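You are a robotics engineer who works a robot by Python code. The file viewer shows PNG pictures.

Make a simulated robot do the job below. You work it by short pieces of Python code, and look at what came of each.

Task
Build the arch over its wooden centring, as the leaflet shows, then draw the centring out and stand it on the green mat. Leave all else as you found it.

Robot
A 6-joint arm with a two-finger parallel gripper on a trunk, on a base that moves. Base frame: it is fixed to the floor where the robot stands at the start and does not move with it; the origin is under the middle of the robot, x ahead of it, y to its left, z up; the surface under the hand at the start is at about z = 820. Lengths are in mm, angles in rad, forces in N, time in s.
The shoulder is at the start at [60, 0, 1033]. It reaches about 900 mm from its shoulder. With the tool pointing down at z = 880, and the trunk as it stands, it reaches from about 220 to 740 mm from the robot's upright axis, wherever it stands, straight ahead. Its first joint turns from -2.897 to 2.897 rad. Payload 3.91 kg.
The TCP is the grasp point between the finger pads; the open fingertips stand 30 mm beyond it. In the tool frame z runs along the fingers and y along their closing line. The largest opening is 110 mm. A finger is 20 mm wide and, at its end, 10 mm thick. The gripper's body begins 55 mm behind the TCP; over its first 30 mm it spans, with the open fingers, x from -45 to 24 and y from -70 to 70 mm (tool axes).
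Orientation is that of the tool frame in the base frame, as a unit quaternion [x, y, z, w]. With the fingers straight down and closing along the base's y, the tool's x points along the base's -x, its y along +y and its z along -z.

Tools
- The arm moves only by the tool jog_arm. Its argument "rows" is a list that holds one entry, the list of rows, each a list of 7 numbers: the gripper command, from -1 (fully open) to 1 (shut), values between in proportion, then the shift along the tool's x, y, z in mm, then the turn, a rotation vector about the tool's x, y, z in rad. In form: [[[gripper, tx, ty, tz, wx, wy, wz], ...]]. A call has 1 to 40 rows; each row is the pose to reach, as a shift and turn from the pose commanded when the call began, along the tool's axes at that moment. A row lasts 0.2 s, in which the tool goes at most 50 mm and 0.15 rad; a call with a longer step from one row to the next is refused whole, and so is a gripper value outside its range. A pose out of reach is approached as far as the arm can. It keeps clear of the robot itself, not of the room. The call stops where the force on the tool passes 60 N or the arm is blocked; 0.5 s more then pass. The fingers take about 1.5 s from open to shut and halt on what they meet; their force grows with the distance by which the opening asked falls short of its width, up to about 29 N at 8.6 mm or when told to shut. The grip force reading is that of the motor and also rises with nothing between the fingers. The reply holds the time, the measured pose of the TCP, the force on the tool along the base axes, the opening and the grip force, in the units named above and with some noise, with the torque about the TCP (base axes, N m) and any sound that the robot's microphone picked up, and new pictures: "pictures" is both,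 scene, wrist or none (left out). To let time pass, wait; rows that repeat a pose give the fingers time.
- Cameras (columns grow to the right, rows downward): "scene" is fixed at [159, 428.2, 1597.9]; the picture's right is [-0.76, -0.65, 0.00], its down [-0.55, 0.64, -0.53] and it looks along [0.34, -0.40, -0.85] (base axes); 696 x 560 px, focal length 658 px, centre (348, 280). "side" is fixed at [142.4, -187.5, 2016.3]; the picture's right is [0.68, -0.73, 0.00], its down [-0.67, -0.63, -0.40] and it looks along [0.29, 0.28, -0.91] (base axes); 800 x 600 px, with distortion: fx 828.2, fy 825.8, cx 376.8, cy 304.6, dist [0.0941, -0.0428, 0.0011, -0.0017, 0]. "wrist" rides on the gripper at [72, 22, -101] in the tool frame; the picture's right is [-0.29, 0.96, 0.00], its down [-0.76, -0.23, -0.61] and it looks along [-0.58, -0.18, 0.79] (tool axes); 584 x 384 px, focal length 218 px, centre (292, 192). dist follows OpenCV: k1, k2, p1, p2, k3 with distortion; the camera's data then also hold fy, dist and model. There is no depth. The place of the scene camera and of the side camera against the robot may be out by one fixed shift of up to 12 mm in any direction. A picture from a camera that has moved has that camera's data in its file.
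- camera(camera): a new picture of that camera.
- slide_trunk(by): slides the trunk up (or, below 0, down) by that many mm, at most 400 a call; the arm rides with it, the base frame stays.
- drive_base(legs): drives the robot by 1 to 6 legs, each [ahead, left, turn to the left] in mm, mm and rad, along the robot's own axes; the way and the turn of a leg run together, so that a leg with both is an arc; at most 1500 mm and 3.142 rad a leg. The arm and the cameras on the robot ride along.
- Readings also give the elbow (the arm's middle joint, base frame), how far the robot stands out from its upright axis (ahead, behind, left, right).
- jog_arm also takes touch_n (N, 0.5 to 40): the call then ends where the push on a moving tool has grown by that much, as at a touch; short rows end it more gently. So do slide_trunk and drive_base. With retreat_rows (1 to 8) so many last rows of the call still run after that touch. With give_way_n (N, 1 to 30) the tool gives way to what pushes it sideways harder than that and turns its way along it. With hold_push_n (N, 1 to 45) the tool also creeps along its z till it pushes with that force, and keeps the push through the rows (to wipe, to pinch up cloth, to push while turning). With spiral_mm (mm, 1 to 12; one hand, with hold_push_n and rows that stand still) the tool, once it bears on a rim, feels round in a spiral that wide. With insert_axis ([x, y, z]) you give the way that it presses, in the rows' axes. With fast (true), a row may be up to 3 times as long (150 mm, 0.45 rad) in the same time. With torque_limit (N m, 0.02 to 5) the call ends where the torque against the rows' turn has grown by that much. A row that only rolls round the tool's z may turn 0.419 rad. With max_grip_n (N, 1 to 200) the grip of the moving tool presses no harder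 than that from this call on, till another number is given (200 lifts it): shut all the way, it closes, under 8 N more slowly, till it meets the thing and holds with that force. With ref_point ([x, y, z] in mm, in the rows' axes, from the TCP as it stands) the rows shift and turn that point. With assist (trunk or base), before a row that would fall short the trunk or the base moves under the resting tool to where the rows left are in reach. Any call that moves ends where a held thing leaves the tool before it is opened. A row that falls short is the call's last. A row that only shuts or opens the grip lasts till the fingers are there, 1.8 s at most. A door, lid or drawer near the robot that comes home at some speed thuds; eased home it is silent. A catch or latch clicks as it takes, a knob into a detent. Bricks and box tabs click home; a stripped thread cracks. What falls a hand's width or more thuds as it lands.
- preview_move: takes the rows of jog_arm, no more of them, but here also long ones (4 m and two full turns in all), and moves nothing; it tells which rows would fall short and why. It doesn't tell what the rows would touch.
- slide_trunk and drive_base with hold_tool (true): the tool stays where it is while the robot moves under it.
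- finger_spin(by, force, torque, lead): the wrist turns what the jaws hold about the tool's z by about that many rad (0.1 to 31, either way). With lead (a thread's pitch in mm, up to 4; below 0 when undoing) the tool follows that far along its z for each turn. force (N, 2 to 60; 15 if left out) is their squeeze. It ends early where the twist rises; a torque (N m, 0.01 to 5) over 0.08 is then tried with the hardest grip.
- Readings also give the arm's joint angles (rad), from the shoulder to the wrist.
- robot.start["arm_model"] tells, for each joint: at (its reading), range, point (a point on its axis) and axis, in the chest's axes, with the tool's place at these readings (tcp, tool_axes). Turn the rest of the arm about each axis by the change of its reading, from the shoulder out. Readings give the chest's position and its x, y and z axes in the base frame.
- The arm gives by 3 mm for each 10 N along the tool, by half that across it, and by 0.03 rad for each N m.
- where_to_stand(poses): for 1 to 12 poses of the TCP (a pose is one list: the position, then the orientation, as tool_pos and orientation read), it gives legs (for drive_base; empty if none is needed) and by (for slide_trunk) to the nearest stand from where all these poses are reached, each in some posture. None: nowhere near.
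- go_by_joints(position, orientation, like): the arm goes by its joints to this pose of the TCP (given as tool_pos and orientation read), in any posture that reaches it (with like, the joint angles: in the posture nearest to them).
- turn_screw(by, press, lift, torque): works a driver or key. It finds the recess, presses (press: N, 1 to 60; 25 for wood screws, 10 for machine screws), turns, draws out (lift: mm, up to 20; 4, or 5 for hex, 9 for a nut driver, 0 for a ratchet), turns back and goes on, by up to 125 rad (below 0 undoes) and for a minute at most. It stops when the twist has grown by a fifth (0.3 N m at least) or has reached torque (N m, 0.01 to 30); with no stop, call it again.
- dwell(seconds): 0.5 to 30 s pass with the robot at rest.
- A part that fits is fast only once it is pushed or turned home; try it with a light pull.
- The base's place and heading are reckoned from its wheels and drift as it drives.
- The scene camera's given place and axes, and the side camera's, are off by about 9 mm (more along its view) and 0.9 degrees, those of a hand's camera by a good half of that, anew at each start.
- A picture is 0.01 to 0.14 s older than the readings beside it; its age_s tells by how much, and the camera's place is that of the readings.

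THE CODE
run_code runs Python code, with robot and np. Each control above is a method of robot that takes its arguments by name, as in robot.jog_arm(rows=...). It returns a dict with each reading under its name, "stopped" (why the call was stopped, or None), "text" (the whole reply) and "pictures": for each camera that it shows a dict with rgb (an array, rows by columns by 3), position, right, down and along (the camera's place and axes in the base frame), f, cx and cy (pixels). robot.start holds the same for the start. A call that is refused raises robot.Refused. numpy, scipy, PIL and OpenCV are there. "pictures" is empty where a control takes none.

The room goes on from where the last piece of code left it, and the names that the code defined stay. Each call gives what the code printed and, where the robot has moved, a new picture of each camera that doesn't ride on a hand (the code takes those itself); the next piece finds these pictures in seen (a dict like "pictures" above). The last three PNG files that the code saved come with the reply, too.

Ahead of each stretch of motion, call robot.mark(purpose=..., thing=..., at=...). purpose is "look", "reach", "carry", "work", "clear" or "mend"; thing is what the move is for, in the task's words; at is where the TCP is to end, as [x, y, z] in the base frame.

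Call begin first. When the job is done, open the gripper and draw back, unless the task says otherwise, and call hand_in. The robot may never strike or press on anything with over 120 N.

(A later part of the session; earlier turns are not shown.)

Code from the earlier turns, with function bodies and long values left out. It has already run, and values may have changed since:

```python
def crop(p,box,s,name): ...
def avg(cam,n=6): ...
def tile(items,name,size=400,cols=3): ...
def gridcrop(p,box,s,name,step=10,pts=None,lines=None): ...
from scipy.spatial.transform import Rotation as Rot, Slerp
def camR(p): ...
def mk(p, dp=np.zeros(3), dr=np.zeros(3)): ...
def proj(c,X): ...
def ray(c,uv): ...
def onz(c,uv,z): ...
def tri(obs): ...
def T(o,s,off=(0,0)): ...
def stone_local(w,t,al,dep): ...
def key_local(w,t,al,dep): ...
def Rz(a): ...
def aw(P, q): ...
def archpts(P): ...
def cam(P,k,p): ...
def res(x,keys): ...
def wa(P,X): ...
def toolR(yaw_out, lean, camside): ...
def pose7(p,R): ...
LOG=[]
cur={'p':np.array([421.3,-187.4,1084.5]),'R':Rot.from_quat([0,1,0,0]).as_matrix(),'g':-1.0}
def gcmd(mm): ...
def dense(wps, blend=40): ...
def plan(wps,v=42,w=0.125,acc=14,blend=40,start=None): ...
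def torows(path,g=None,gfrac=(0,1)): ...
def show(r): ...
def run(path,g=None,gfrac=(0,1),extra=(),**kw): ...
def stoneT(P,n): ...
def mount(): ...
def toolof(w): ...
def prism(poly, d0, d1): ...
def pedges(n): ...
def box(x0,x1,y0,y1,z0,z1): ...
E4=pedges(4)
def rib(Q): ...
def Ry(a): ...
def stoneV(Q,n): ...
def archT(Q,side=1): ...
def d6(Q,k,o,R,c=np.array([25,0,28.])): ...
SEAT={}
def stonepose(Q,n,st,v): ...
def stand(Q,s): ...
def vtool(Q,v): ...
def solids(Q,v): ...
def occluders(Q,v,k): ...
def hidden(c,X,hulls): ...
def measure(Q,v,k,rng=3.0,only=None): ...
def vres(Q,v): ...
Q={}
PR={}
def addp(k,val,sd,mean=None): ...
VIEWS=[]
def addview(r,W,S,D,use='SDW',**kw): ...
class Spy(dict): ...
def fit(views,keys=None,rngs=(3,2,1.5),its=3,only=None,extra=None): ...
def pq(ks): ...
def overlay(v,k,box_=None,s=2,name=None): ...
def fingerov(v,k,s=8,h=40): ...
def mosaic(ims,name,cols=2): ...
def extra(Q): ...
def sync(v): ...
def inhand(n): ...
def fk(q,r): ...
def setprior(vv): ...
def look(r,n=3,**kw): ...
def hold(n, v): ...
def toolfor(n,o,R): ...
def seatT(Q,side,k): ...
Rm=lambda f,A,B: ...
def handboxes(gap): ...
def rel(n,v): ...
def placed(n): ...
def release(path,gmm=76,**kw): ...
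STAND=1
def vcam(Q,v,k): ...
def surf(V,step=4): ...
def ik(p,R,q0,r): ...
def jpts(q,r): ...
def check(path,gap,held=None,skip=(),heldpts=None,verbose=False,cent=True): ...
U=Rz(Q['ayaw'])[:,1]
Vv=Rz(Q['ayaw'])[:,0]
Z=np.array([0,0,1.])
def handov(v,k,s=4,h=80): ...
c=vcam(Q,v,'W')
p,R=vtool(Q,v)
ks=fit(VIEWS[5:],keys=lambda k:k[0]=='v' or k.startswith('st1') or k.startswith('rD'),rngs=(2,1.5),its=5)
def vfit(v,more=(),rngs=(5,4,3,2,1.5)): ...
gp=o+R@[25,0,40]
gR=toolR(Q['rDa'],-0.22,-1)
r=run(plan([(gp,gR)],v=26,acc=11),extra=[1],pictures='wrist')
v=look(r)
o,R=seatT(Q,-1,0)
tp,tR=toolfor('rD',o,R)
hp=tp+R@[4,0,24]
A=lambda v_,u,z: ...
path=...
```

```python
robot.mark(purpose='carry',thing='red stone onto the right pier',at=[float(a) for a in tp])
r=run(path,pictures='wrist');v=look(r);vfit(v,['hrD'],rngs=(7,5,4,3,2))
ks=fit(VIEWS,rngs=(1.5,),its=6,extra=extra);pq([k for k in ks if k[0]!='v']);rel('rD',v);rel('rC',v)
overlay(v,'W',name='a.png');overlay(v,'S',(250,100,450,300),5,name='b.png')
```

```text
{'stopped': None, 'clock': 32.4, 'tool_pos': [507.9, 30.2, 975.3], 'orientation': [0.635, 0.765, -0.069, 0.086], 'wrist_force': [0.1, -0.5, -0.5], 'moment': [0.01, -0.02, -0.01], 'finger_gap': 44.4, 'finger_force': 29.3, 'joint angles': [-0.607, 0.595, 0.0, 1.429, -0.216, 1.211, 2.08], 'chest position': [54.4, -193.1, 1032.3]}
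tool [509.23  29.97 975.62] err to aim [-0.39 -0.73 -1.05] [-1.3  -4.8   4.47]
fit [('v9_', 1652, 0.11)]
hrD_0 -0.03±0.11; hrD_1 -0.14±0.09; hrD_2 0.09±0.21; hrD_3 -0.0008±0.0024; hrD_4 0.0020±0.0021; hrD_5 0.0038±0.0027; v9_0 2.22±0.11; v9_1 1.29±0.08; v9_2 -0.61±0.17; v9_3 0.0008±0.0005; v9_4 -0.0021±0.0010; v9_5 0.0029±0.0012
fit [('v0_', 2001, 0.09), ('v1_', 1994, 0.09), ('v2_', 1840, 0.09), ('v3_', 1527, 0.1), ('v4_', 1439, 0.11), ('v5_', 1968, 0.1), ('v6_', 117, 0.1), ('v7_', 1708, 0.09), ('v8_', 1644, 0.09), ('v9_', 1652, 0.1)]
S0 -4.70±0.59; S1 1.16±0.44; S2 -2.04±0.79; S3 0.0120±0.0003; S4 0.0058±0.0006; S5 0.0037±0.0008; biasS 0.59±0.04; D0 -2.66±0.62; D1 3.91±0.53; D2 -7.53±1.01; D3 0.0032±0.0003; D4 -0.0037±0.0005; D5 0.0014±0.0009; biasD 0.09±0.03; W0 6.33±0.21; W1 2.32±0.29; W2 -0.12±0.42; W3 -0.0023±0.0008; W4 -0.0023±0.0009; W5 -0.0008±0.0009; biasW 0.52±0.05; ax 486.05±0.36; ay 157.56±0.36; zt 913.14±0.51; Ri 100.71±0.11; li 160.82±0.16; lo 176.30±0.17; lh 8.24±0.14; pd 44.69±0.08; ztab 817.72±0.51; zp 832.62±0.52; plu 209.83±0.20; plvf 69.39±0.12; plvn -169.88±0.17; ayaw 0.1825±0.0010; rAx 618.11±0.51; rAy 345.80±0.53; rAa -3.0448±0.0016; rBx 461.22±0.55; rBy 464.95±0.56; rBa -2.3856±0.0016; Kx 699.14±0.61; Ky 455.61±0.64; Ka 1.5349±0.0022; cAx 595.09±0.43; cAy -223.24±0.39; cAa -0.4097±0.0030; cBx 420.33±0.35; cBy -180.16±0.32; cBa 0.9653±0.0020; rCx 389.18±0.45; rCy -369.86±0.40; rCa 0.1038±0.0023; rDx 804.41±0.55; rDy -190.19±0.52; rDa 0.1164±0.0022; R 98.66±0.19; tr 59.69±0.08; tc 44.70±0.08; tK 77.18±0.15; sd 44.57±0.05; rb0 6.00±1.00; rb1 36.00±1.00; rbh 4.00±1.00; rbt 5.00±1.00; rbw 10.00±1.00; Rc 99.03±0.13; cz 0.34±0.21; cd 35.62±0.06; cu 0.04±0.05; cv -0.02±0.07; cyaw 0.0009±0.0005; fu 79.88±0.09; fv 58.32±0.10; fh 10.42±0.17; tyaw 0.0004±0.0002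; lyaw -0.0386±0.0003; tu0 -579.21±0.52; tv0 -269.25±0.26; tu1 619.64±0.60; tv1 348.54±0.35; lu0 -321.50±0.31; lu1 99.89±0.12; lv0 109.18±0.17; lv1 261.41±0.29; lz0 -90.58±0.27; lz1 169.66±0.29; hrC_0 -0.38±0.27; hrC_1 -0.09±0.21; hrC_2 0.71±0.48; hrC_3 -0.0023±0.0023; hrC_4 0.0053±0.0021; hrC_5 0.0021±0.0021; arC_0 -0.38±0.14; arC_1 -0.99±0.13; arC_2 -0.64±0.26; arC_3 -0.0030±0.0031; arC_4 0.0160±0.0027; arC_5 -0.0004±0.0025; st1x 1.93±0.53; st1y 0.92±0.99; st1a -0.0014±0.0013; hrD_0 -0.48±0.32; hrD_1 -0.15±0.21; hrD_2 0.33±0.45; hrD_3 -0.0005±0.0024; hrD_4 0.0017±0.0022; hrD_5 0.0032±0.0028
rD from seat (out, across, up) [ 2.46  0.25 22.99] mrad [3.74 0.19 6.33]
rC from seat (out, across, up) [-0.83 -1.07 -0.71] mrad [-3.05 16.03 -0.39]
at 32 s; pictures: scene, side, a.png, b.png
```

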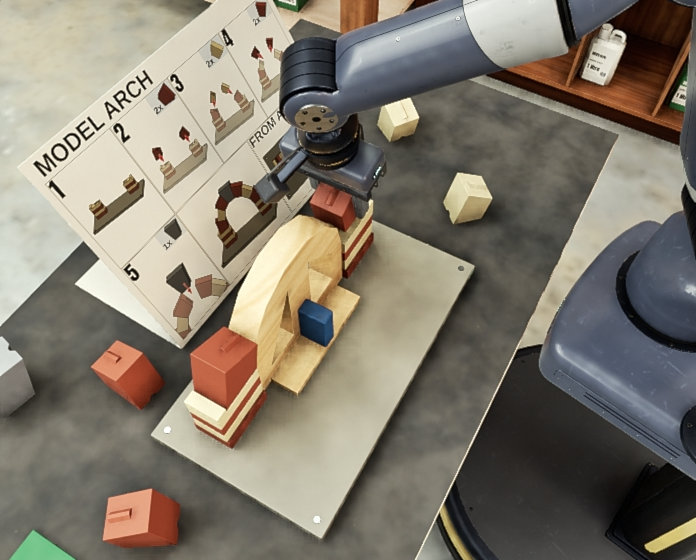

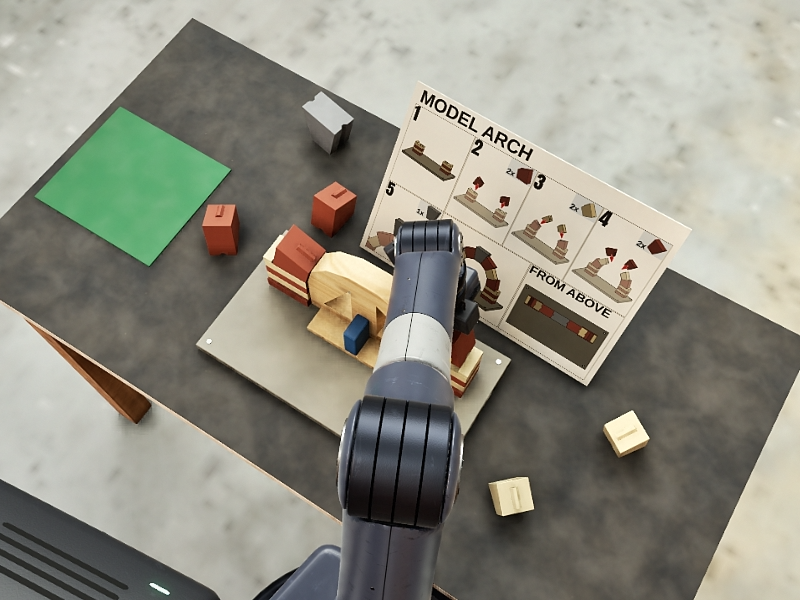

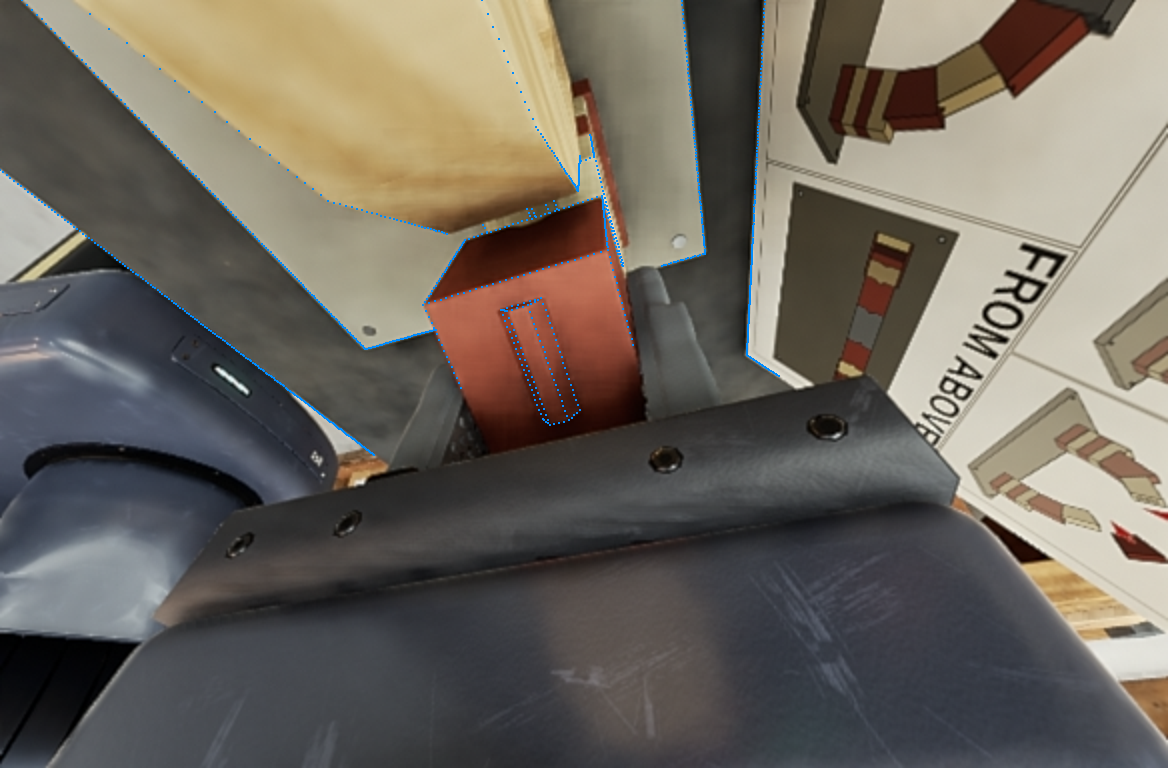

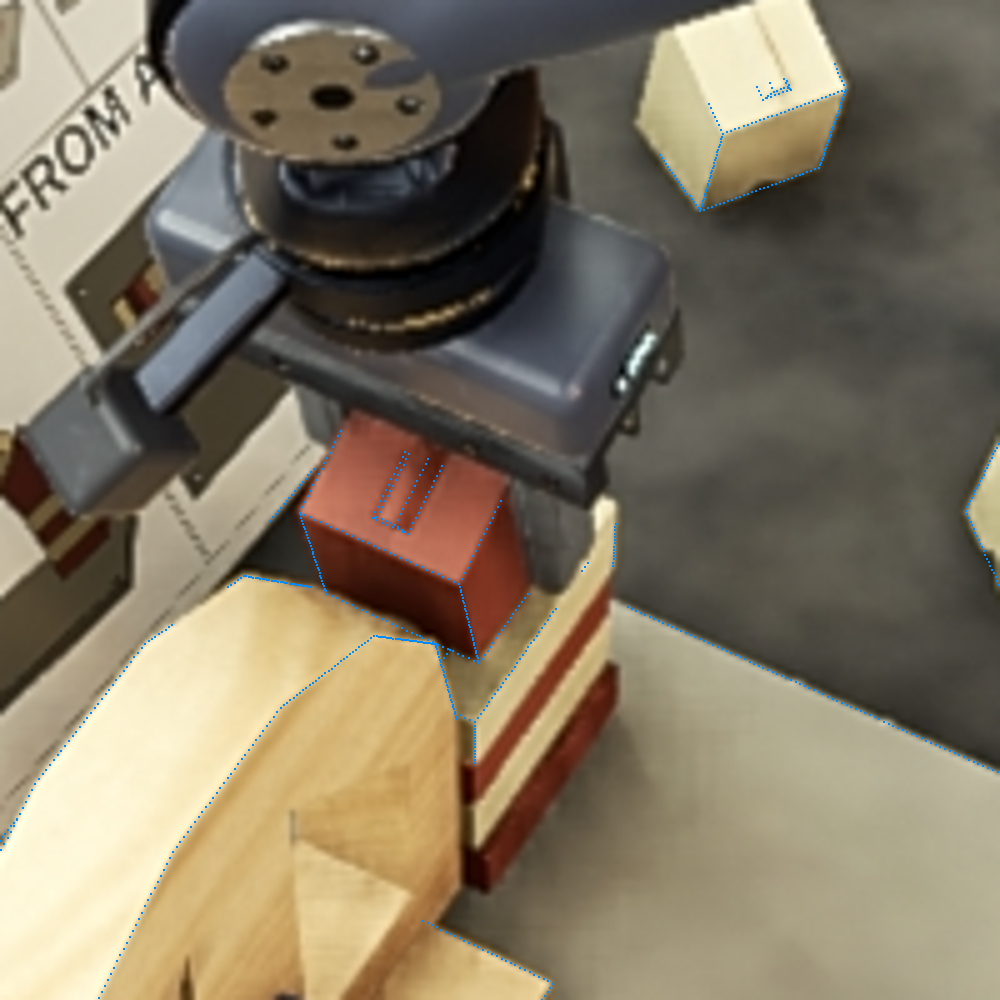

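```python
sync(v);o,R=seatT(Q,-1,0);tp,tR=toolfor('rD',o,R)
path=plan([(tp+R@[-0.6,0,13],tR,4),(tp+R@[-0.3,0,5],tR,2),(tp+R@[0,0,-0.5],tR)],v=3.5,acc=2)
robot.mark(purpose='carry',thing='red stone onto the right pier',at=[float(a) for a in tp])
def run(path,g=None,gfrac=(0,1),extra=(),**kw):
    rows=torows(path,g,gfrac)
    for gg in extra: rows.append([float(gg)]+rows[-1][1:])
    r=robot.jog_arm(rows=[rows],**kw);LOG.append(r);show(r)
    ex={k:r[k] for k in r if k not in robot.start and not k.startswith('joints allow')}
    if ex: print(ex)
    cur['g']=rows[-1][0]
    if r['stopped'] is None: cur['p'],cur['R']=path[-1]
    else:
        print('of',len(rows),'rows');Rs,ts=stand(Q,STAND);cur['p']=Rs@np.array(r['tool_pos'])+ts;cur['R']=Rs@Rot.from_quat(r['orientation']).as_matrix()
    return r
r=run(path,touch_n=4,pictures='wrist');v=look(r);vfit(v);rel('rD',v)
overlay(v,'W',name='a.png');overlay(v,'S',(250,100,450,300),5,name='b.png')
```

```text
{'stopped': "stopped in row 9: the force on the tool changed by as much as was asked; the commanded pose now lies on the row's line, as far along as the tool got", 'clock': 34.8, 'tool_pos': [507.0, 34.1, 953.5], 'orientation': [0.638, 0.762, -0.07, 0.087], 'wrist_force': [0.1, -0.6, -1.3], 'moment': [0.04, 0.02, 0.02], 'finger_gap': 44.4, 'finger_force': 29.0, 'joint angles': [-0.613, 0.634, 0.0, 1.447, -0.218, 1.162, 2.107], 'chest position': [54.4, -193.1, 1032.3]}
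{'stopped in row 9': "the force on the tool changed by as much as was asked; the commanded pose now lies on the row's line, as far along as the tool got"}
of 9 rows
tool [508.6   33.93 953.45] err to aim [-0.38 -0.4  -0.05] [1.86 1.01 0.46]
fit [('v10_', 1575, 0.11)]
v10_0 1.32±0.09; v10_1 0.26±0.07; v10_2 0.27±0.15; v10_3 0.0021±0.0005; v10_4 -0.0001±0.0010; v10_5 0.0005±0.0013
rD from seat (out, across, up) [-0.62 -0.01  0.78] mrad [ 2.24 -1.91 -2.34]
at 35 s; pictures: scene, side, a.png, b.png
```

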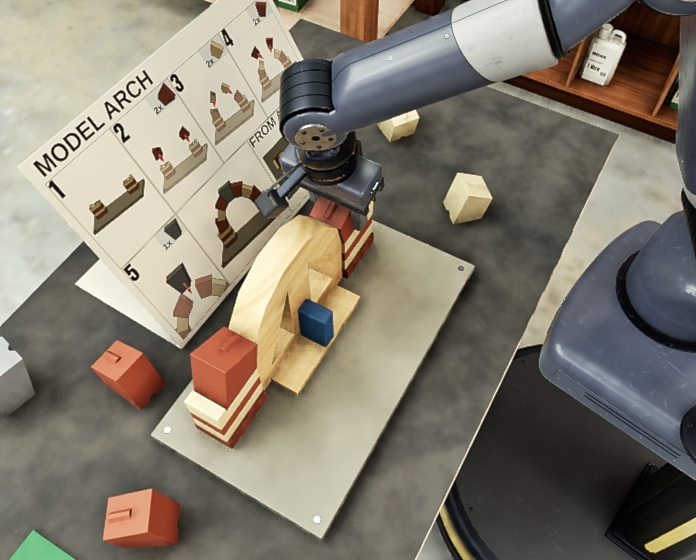

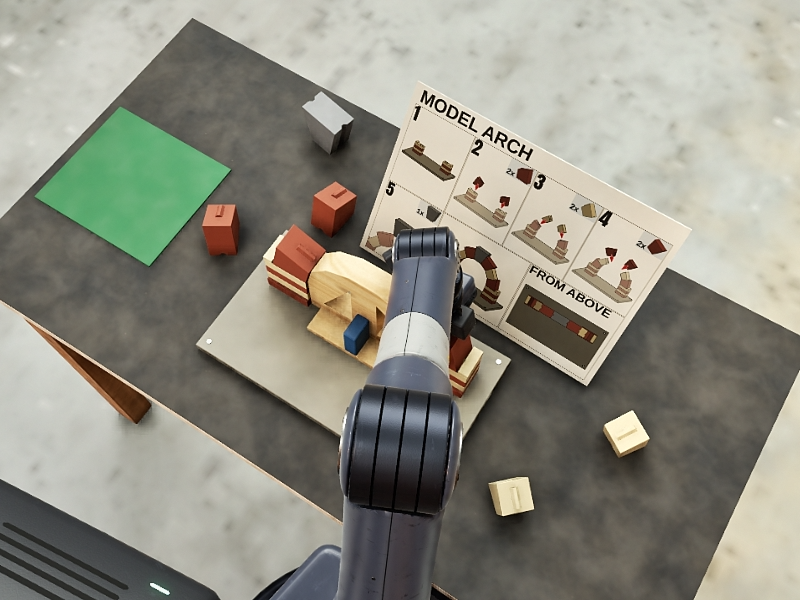

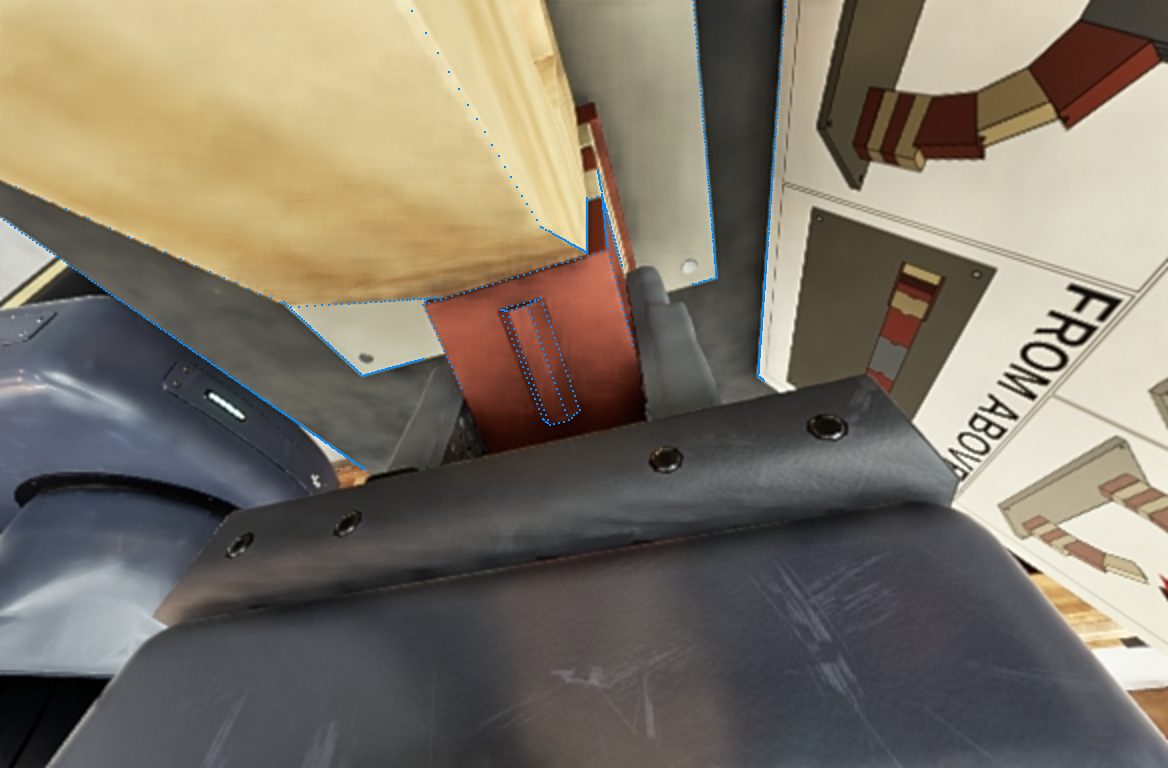

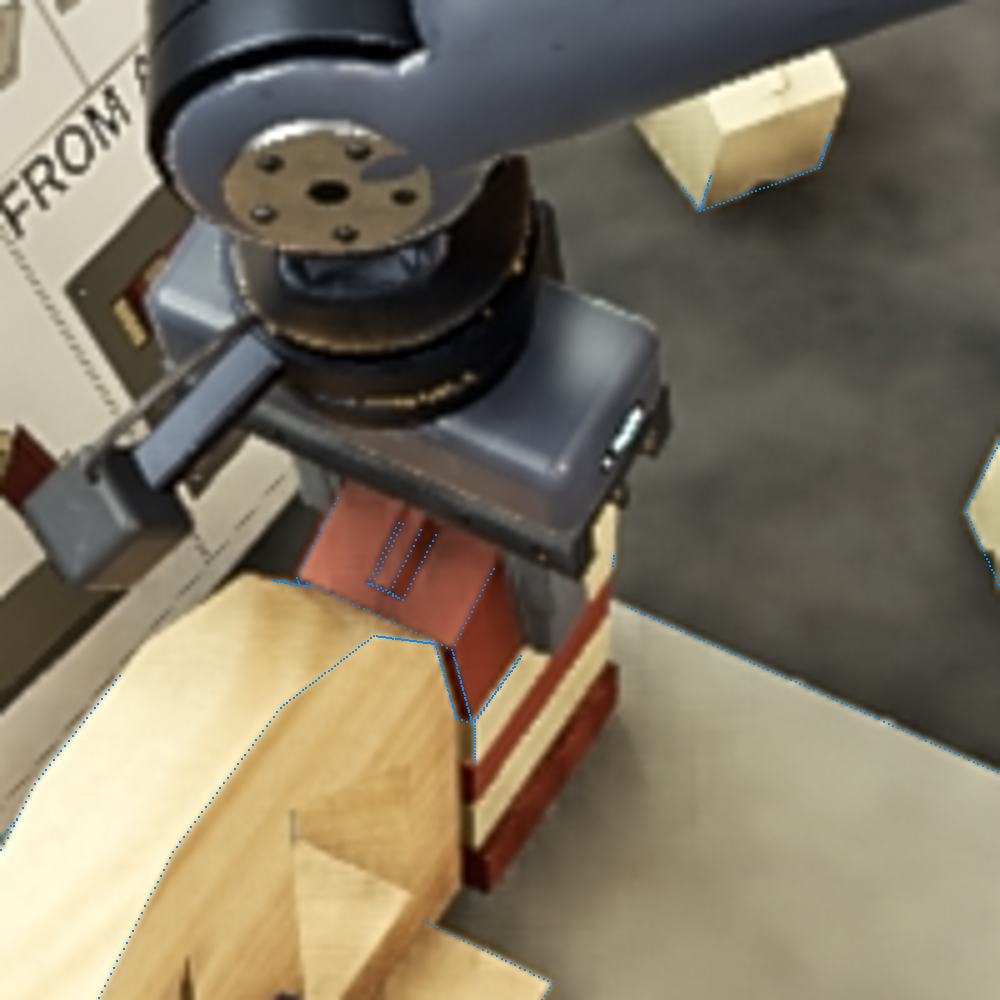

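```python
sync(v);placed('rD')
o,R=stoneT(Q,'cA');gp=o+R@[22,0,39];gR=toolR(Q['cAa'],0.28,-1);hp=gp-gR[:,2]*72
path=plan([(cur['p']+Z*85-U*5,cur['R'],30),(hp+Z*75,gR,50),(hp,gR)],v=45,acc=14)
check(path,76)
robot.mark(purpose='clear',thing='red stone on the right pier',at=[float(a) for a in path[3][0]])
r=run([(cur['p'],cur['R'])],gcmd(76))
robot.mark(purpose='reach',thing='cream stone for the right side',at=[float(a) for a in gp])
r=run(path,pictures='wrist');v=look(r);vfit(v,['arD'],rngs=(6,4,3,2,1.5));rel('rD',v);print(vtool(Q,v)[0]-cur['p'])
overlay(v,'W',name='a.png');overlay(v,'S',(270,150,420,300),6,name='b.png');overlay(v,'D',(370,270,520,420),6,name='c.png')
```

```text
rows 16 {'fingers': (15.5, 'rD', 2.0), 'body': (30.8, 'cent', 0.0), 'cam': (13.0, 'cent', 0.0), 'fore': (115.9, 'cent', 0.0), 'upper': (152.7, 'table', 0.0)} ikerr 0.0000 
 qmin [-0.61  0.51  0.    0.97 -0.22  1.17  0.27] qmax [0.12 0.93 0.   1.43 0.08 1.59 2.1 ] max dq/row [0.09 0.07 0.   0.09 0.05 0.08 0.22]
every row is in reach
{'stopped': None, 'clock': 35.6, 'tool_pos': [507.5, 33.7, 953.8], 'orientation': [0.638, 0.762, -0.07, 0.085], 'wrist_force': [0.7, 0.2, 0.1], 'moment': [-0.01, 0.01, 0.0], 'finger_gap': 75.8, 'finger_force': 0.3, 'joint angles': [-0.613, 0.634, 0.0, 1.445, -0.22, 1.164, 2.105], 'chest position': [54.4, -193.1, 1032.3]}
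{'mean force': [-0.12, -0.09, -0.19]}
{'stopped': None, 'clock': 39.9, 'tool_pos': [632.1, -241.4, 925.1], 'orientation': [0.204, 0.969, 0.028, -0.139], 'wrist_force': [-0.1, 0.1, 0.6], 'moment': [0.04, -0.01, 0.0], 'finger_gap': 75.8, 'finger_force': 0.1, 'joint angles': [0.124, 0.927, 0.0, 1.023, 0.08, 1.464, 0.274], 'chest position': [56.0, -194.8, 1032.1]}
tool [ 633.82 -241.06  925.34] err to aim [ 0.3  -1.13 -0.57] [ 0.58  5.1  -6.13]
fit [('v11_', 1792, 0.1)]
arD_0 -0.08±0.17; arD_1 0.35±0.15; arD_2 0.25±0.33; arD_3 -0.0023±0.0041; arD_4 -0.0030±0.0057; arD_5 -0.0041±0.0048; v11_0 -1.72±0.11; v11_1 -0.55±0.11; v11_2 -0.15±0.21; v11_3 0.0019±0.0009; v11_4 -0.0029±0.0013; v11_5 -0.0010±0.0011
rD from seat (out, across, up) [-0.    0.26  0.27] mrad [-2.35 -2.99 -4.12]
[ 1.06 -1.41 -0.68]
at 40 s; pictures: scene, side, a.png, b.png, c.png
```

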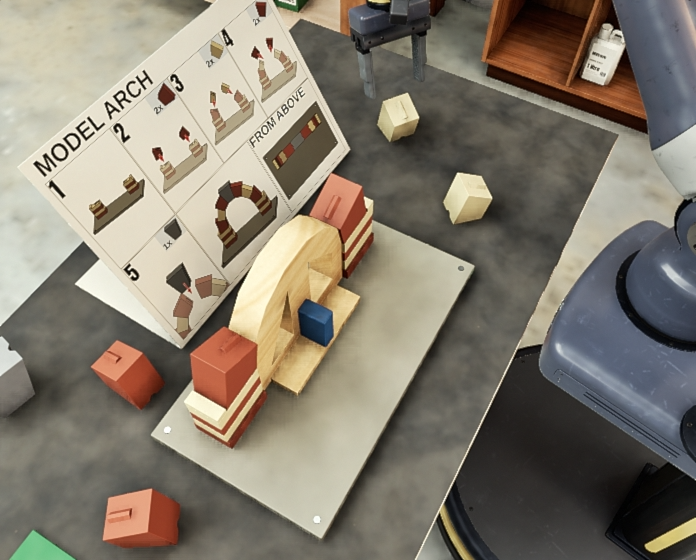

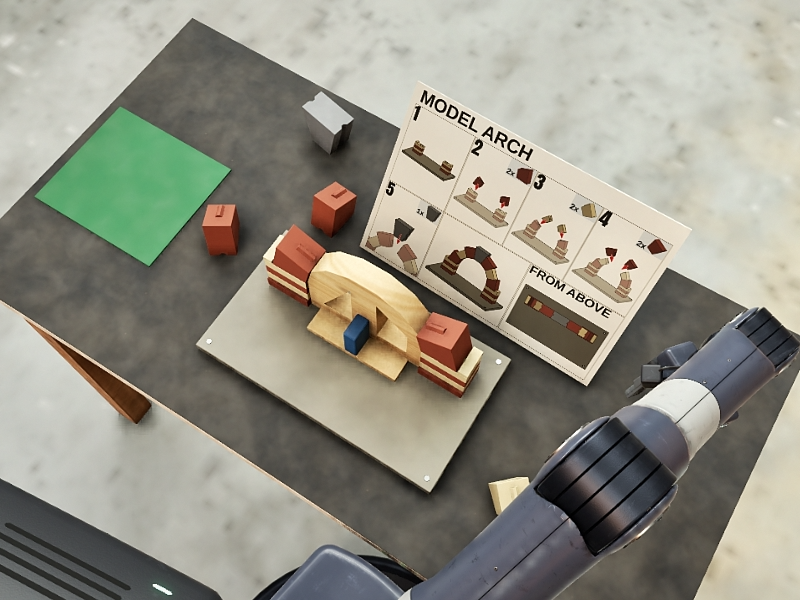

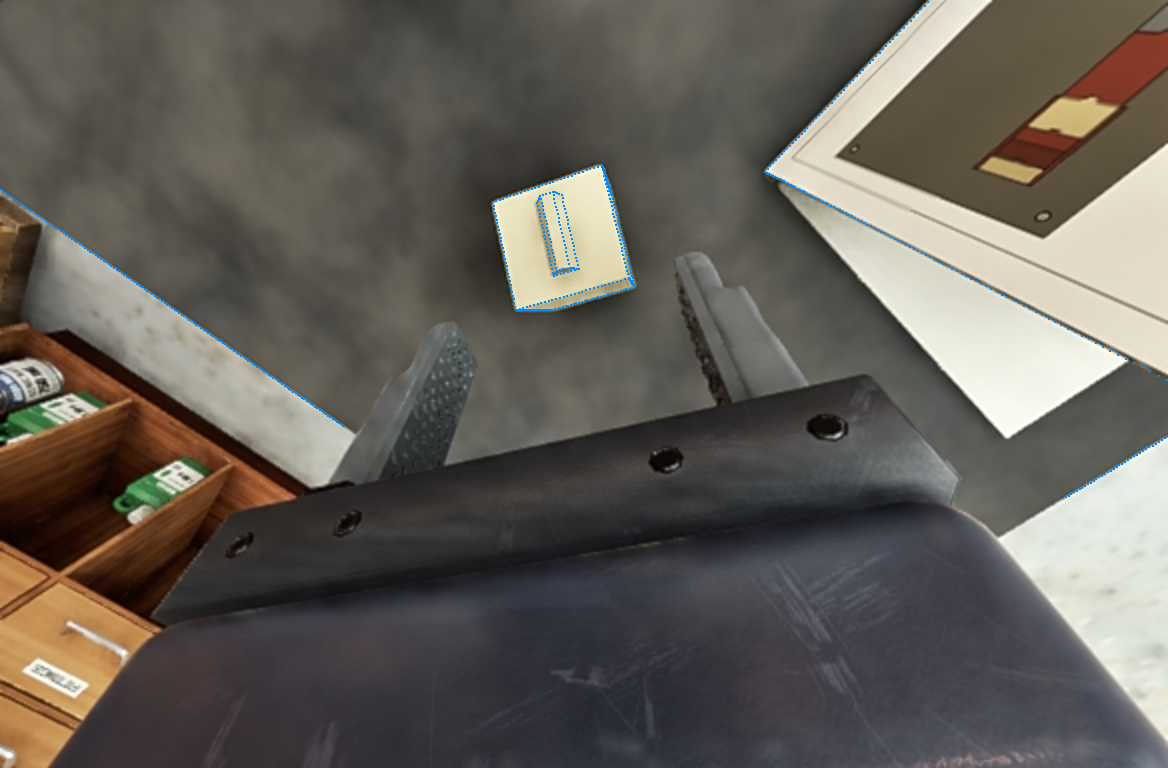

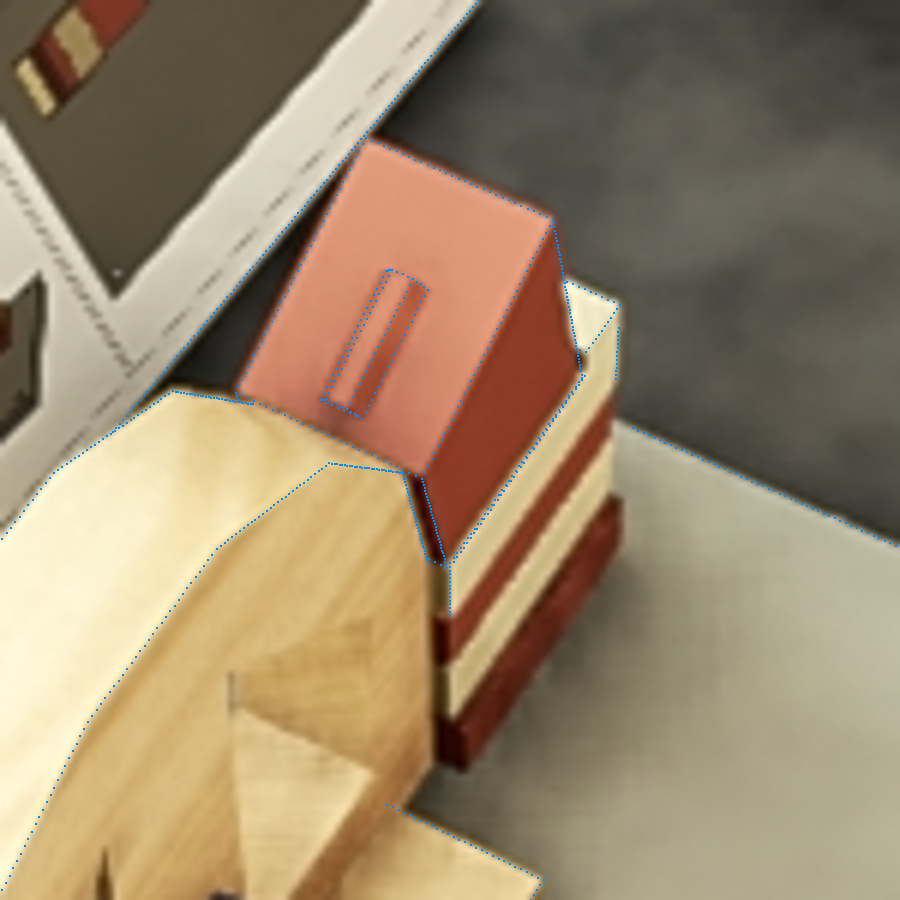

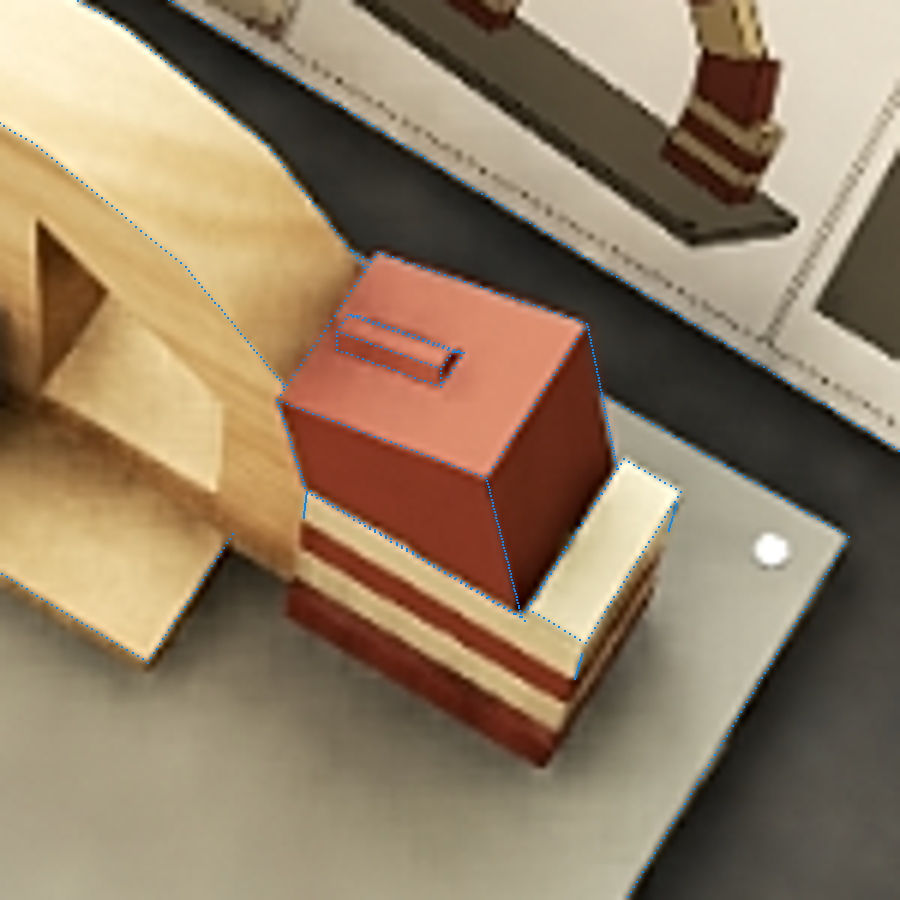

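```python
sync(v)
r=run(plan([(gp,gR)],v=26,acc=11),extra=[1],pictures='wrist');v=look(r);vfit(v);hold('cA',v);sync(v);PR['hcA_4']=(0,0.004)
SEAT['cA']=(-1,1);o,R=seatT(Q,-1,1);tp,tR=toolfor('cA',o,R);hp=tp+R@[9,0,18]
print(wa(Q,cur['p']),wa(Q,hp))
path=plan([(cur['p']-Vv*10+Z*110,cur['R'],70),(hp+Z*35-U*25,tR,35),(hp,tR)],v=44,acc=12)
check(path,45,'cA',verbose=['held']);check(path+[(tp,tR)],45,'cA')
overlay(v,'W',name='a.png')
```

```text
{'stopped': None, 'clock': 42.7, 'tool_pos': [610.6, -230.4, 856.6], 'orientation': [0.2, 0.97, 0.027, -0.135], 'wrist_force': [0.6, -0.8, 2.6], 'moment': [-0.03, -0.05, -0.08], 'finger_gap': 44.7, 'finger_force': 29.3, 'joint angles': [0.108, 0.977, 0.0, 1.161, 0.084, 1.269, 0.264], 'chest position': [55.9, -194.8, 1032.1]}
tool [ 613.75 -230.61  856.83] err to aim [-1.52  1.39  0.11] [-1.68 -1.9   1.99]
fit [('v12_', 1709, 0.1)]
v12_0 -0.69±0.08; v12_1 -0.83±0.06; v12_2 -1.03±0.14; v12_3 0.0018±0.0009; v12_4 -0.0029±0.0018; v12_5 -0.0035±0.0009
in hand raw [ 9.83 -0.12 43.88] [ -4.52 999.99  -2.  ]
[  56.05 -406.03  -55.9 ] [  0.   -92.67 108.47]
held (5.3, 'table', 0.5) held (21.3, 'table', 1.5) held (47.9, 'table', 2.5) held (84.3, 'table', 3.5) held (87.1, 'leaf', 4.5) held (88.0, 'leaf', 5.5) held (90.7, 'leaf', 6.5) held (100.2, 'leaf', 7.5) held (86.3, 'lip-1', 8.5) held (65.5, 'rD', 9.5) held (43.7, 'rD', 10.5) held (24.8, 'rD', 11.5) held (21.2, 'rD', 12.5) held (28.5, 'rD', 13.5) held (24.6, 'rDrib', 14.5) held (16.9, 'rDrib', 15.5) held (13.6, 'cent', 16.5) 
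rows 17 {'fingers': (10.6, 'table', 0.0), 'body': (55.6, 'leaf', 0.0), 'cam': (83.5, 'cent', 16.5), 'held': (2.6, 'table', 0.0), 'fore': (114.1, 'leaf', 0.0), 'upper': (152.5, 'table', 0.0)} ikerr 0.0000 
 qmin [-0.66  0.49  0.    1.15 -0.16  1.28  0.26] qmax [0.11 0.98 0.   1.39 0.09 1.45 2.09] max dq/row [0.09 0.07 0.   0.06 0.04 0.07 0.21]
every row is in reach

rows 18 {'fingers': (8.2, 'rD', 17.5), 'body': (53.6, 'cent', 17.5), 'cam': (63.4, 'cent', 17.5), 'held': (0.2, 'rDrib', 17.5), 'fore': (114.1, 'leaf', 0.0), 'upper': (152.5, 'table', 0.0)} ikerr 0.0000 
 qmin [-0.66  0.49  0.    1.15 -0.16  1.28  0.26] qmax [0.11 0.98 0.   1.39 0.09 1.45 2.1 ] max dq/row [0.09 0.07 0.   0.06 0.04 0.07 0.21]
every row is in reach
at 43 s; pictures: scene, side, a.png
```

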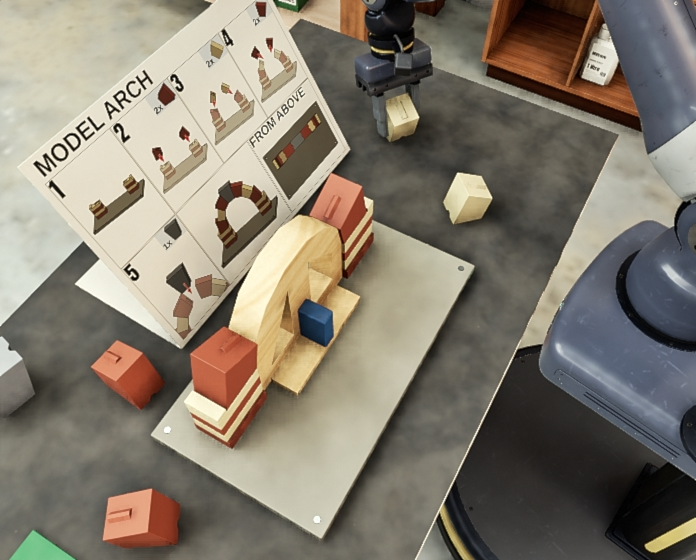

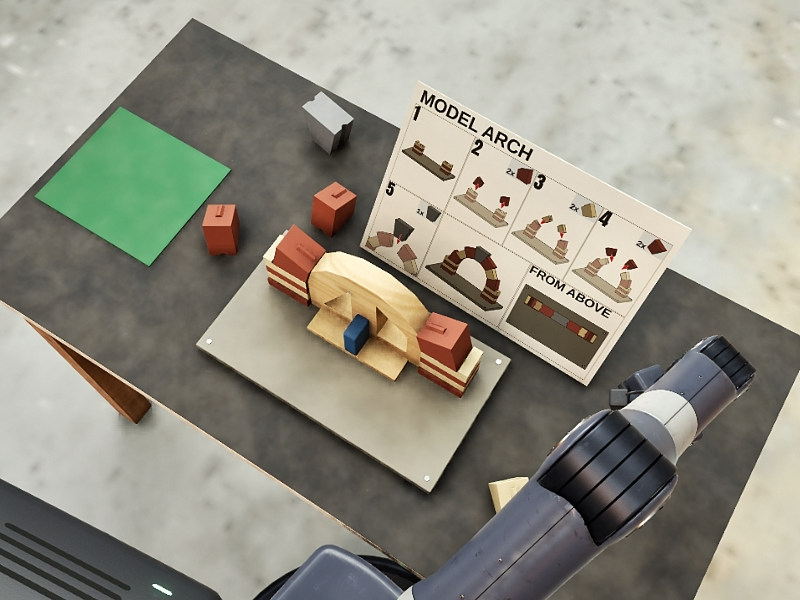

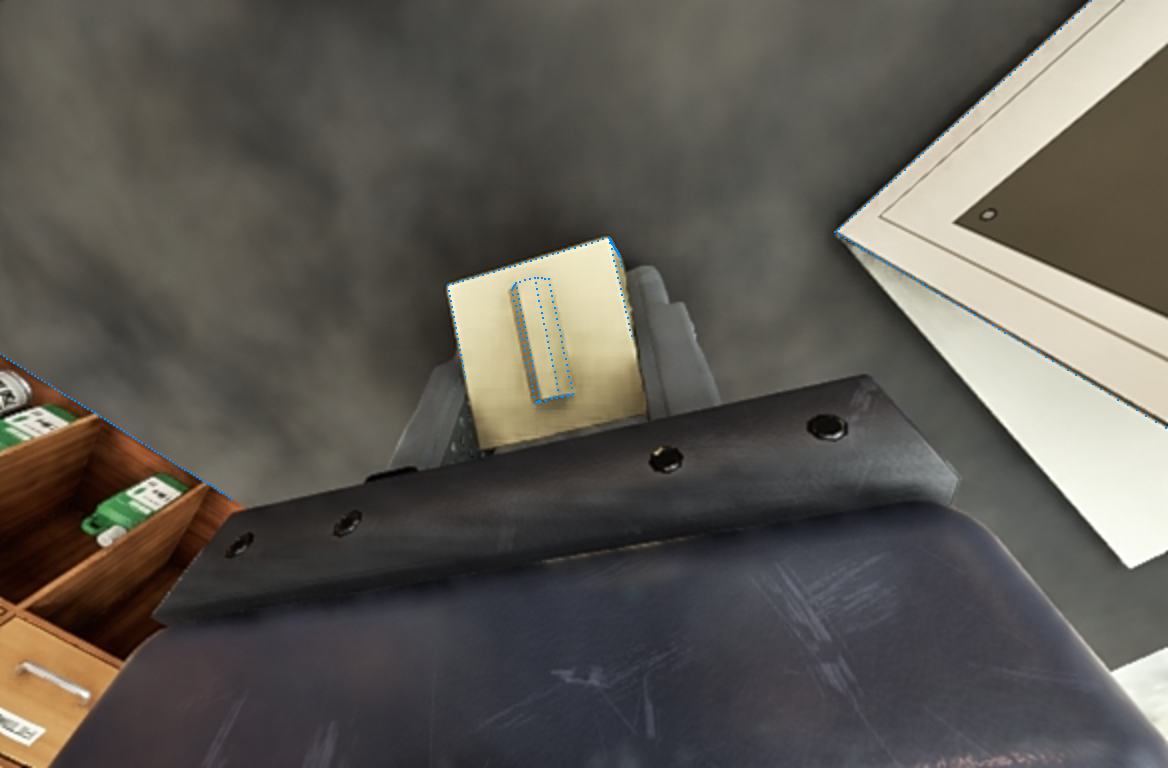

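```python
path=plan([(cur['p']-Vv*12+U*15+Z*150,cur['R'],80),(hp+Z*40-U*25,tR,35),(hp,tR)],v=44,acc=12)
robot.mark(purpose='carry',thing='cream stone onto the right red stone',at=[float(a) for a in tp])
r=run(path,pictures='wrist');v=look(r);vfit(v,['hcA'],rngs=(7,5,4,3,2))
ks=fit(VIEWS[-3:],keys=lambda k:k[0]=='v' or k[:3] in('hcA','arD'),rngs=(1.5,),its=6);rel('cA',v);rel('rD',v)
overlay(v,'W',name='a.png');overlay(v,'S',(230,90,430,290),5,name='b.png')
```

```text
{'stopped': None, 'clock': 47.2, 'tool_pos': [500.9, 66.4, 1021.5], 'orientation': [0.638, 0.765, -0.055, 0.062], 'wrist_force': [-0.1, 0.6, -0.6], 'moment': [0.02, 0.02, -0.01], 'finger_gap': 44.7, 'finger_force': 29.4, 'joint angles': [-0.653, 0.565, 0.0, 1.316, -0.15, 1.34, 2.087], 'chest position': [55.1, -192.9, 1033.3]}
tool [ 503.3    66.77 1022.06] err to aim [0.43 0.34 0.45] [ 5.62  4.27 -3.84]
fit [('v13_', 1603, 0.11)]
hcA_0 -0.00±0.09; hcA_1 -0.05±0.12; hcA_2 0.31±0.27; hcA_3 -0.0005±0.0040; hcA_4 -0.0004±0.0038; hcA_5 0.0023±0.0032; v13_0 0.13±0.17; v13_1 -0.83±0.08; v13_2 -0.26±0.21; v13_3 -0.0001±0.0005; v13_4 -0.0004±0.0014; v13_5 -0.0005±0.0012
fit [('v11_', 1792, 0.1), ('v12_', 1709, 0.1), ('v13_', 1602, 0.11)]
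cA from seat (out, across, up) [ 8.49 -0.22 18.31] mrad [-4.81  6.06  1.5 ]
rD from seat (out, across, up) [0.02 0.2  0.27] mrad [-3.53 -4.69 -4.27]
at 47 s; pictures: scene, side, a.png, b.png
```

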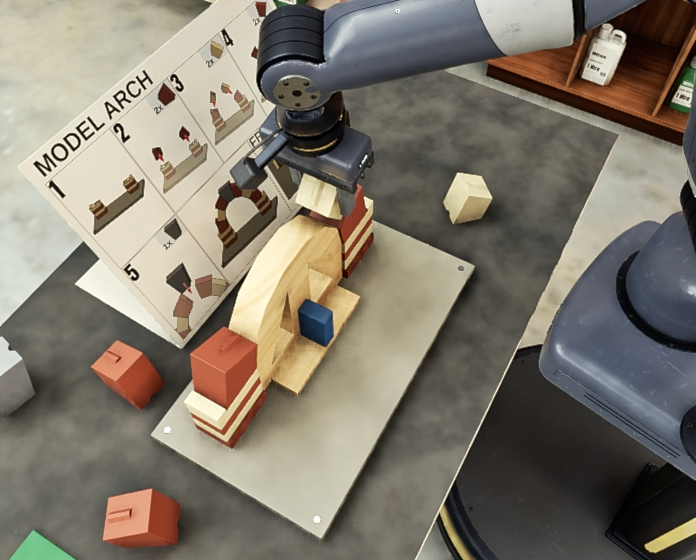

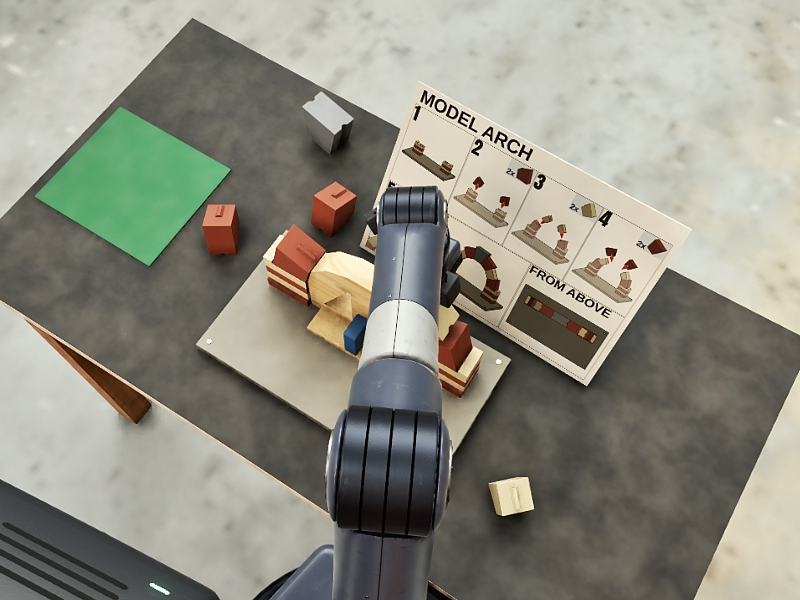

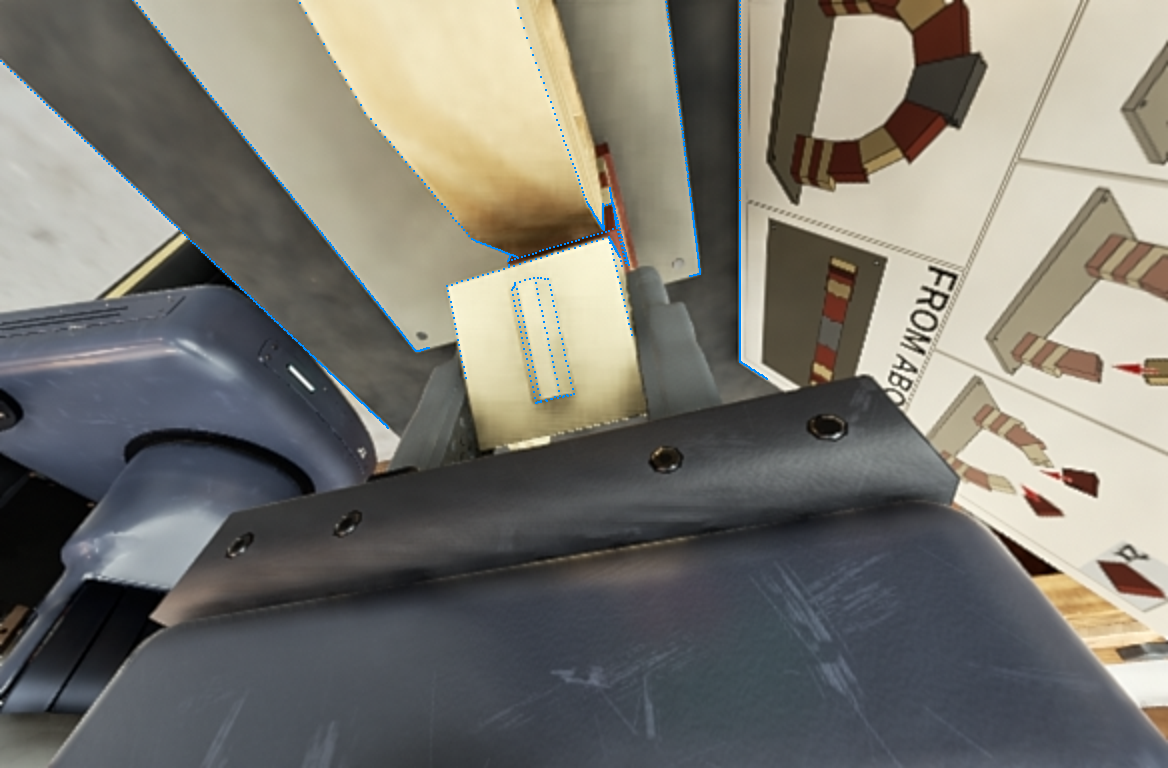

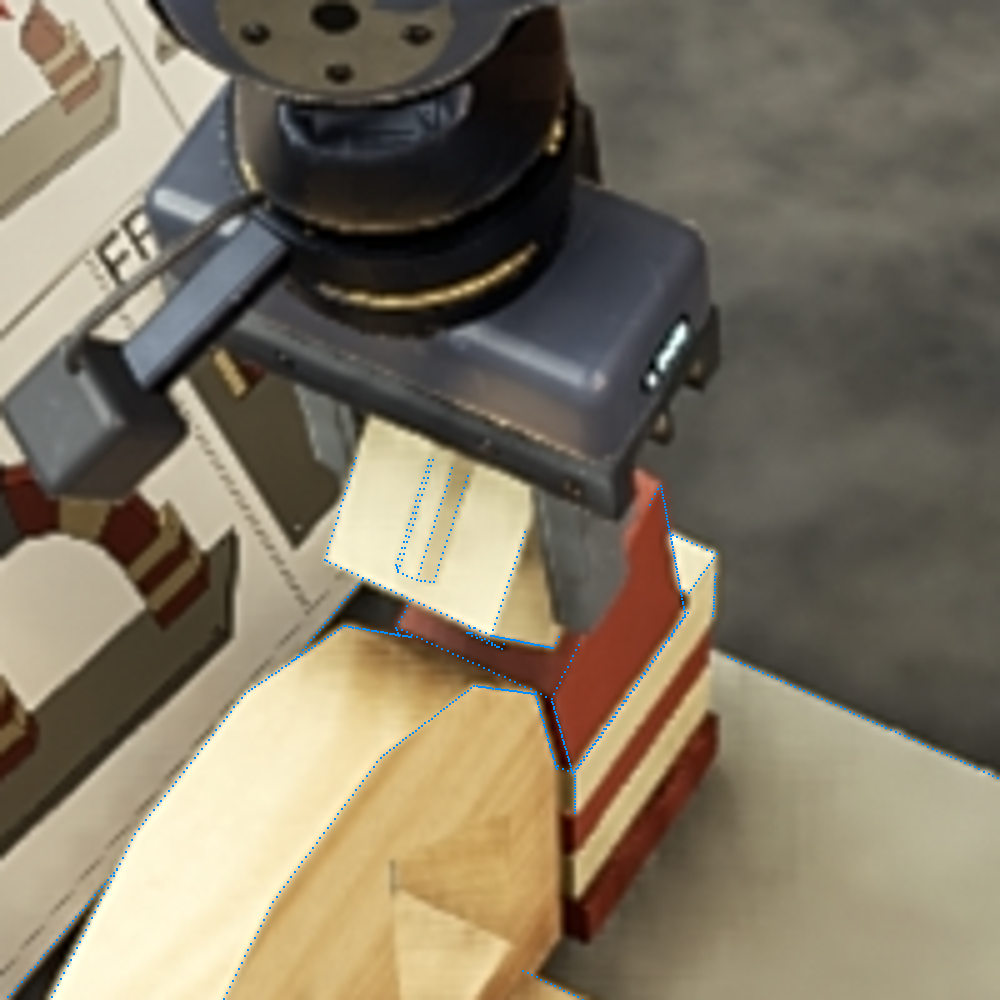

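```python
sync(v);o,R=seatT(Q,-1,1);tp,tR=toolfor('cA',o,R)
path=plan([(tp+R@[2,0.2,6],tR,4),(tp+R@[0.3,0.2,-0.8],tR)],v=3.5,acc=2)
r=run(path,touch_n=4,pictures='wrist');v=look(r);vfit(v);rel('cA',v)
overlay(v,'W',name='a.png');overlay(v,'S',(230,90,430,290),5,name='b.png')
```

```text
{'stopped': "stopped in row 8: the force on the tool changed by as much as was asked; the commanded pose now lies on the row's line, as far along as the tool got", 'clock': 49.4, 'tool_pos': [501.7, 66.1, 1001.7], 'orientation': [0.639, 0.764, -0.056, 0.066], 'wrist_force': [-1.0, 0.2, 0.3], 'moment': [0.0, -0.02, -0.02], 'finger_gap': 44.7, 'finger_force': 29.3, 'joint angles': [-0.656, 0.588, 0.0, 1.346, -0.161, 1.293, 2.1], 'chest position': [55.2, -192.9, 1033.3]}
{'stopped in row 8': "the force on the tool changed by as much as was asked; the commanded pose now lies on the row's line, as far along as the tool got"}
of 8 rows
tool [ 502.72   66.15 1002.71] err to aim [-1.   -0.19  1.01] [-0.63 -1.71  1.84]
fit [('v14_', 1555, 0.11)]
v14_0 -0.31±0.18; v14_1 1.45±0.07; v14_2 0.41±0.17; v14_3 0.0031±0.0004; v14_4 -0.0004±0.0013; v14_5 -0.0007±0.0012
cA from seat (out, across, up) [ 1.2  -0.09  1.01] mrad [-1.65 -2.53 -0.51]
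at 49 s; pictures: scene, side, a.png, b.png
```

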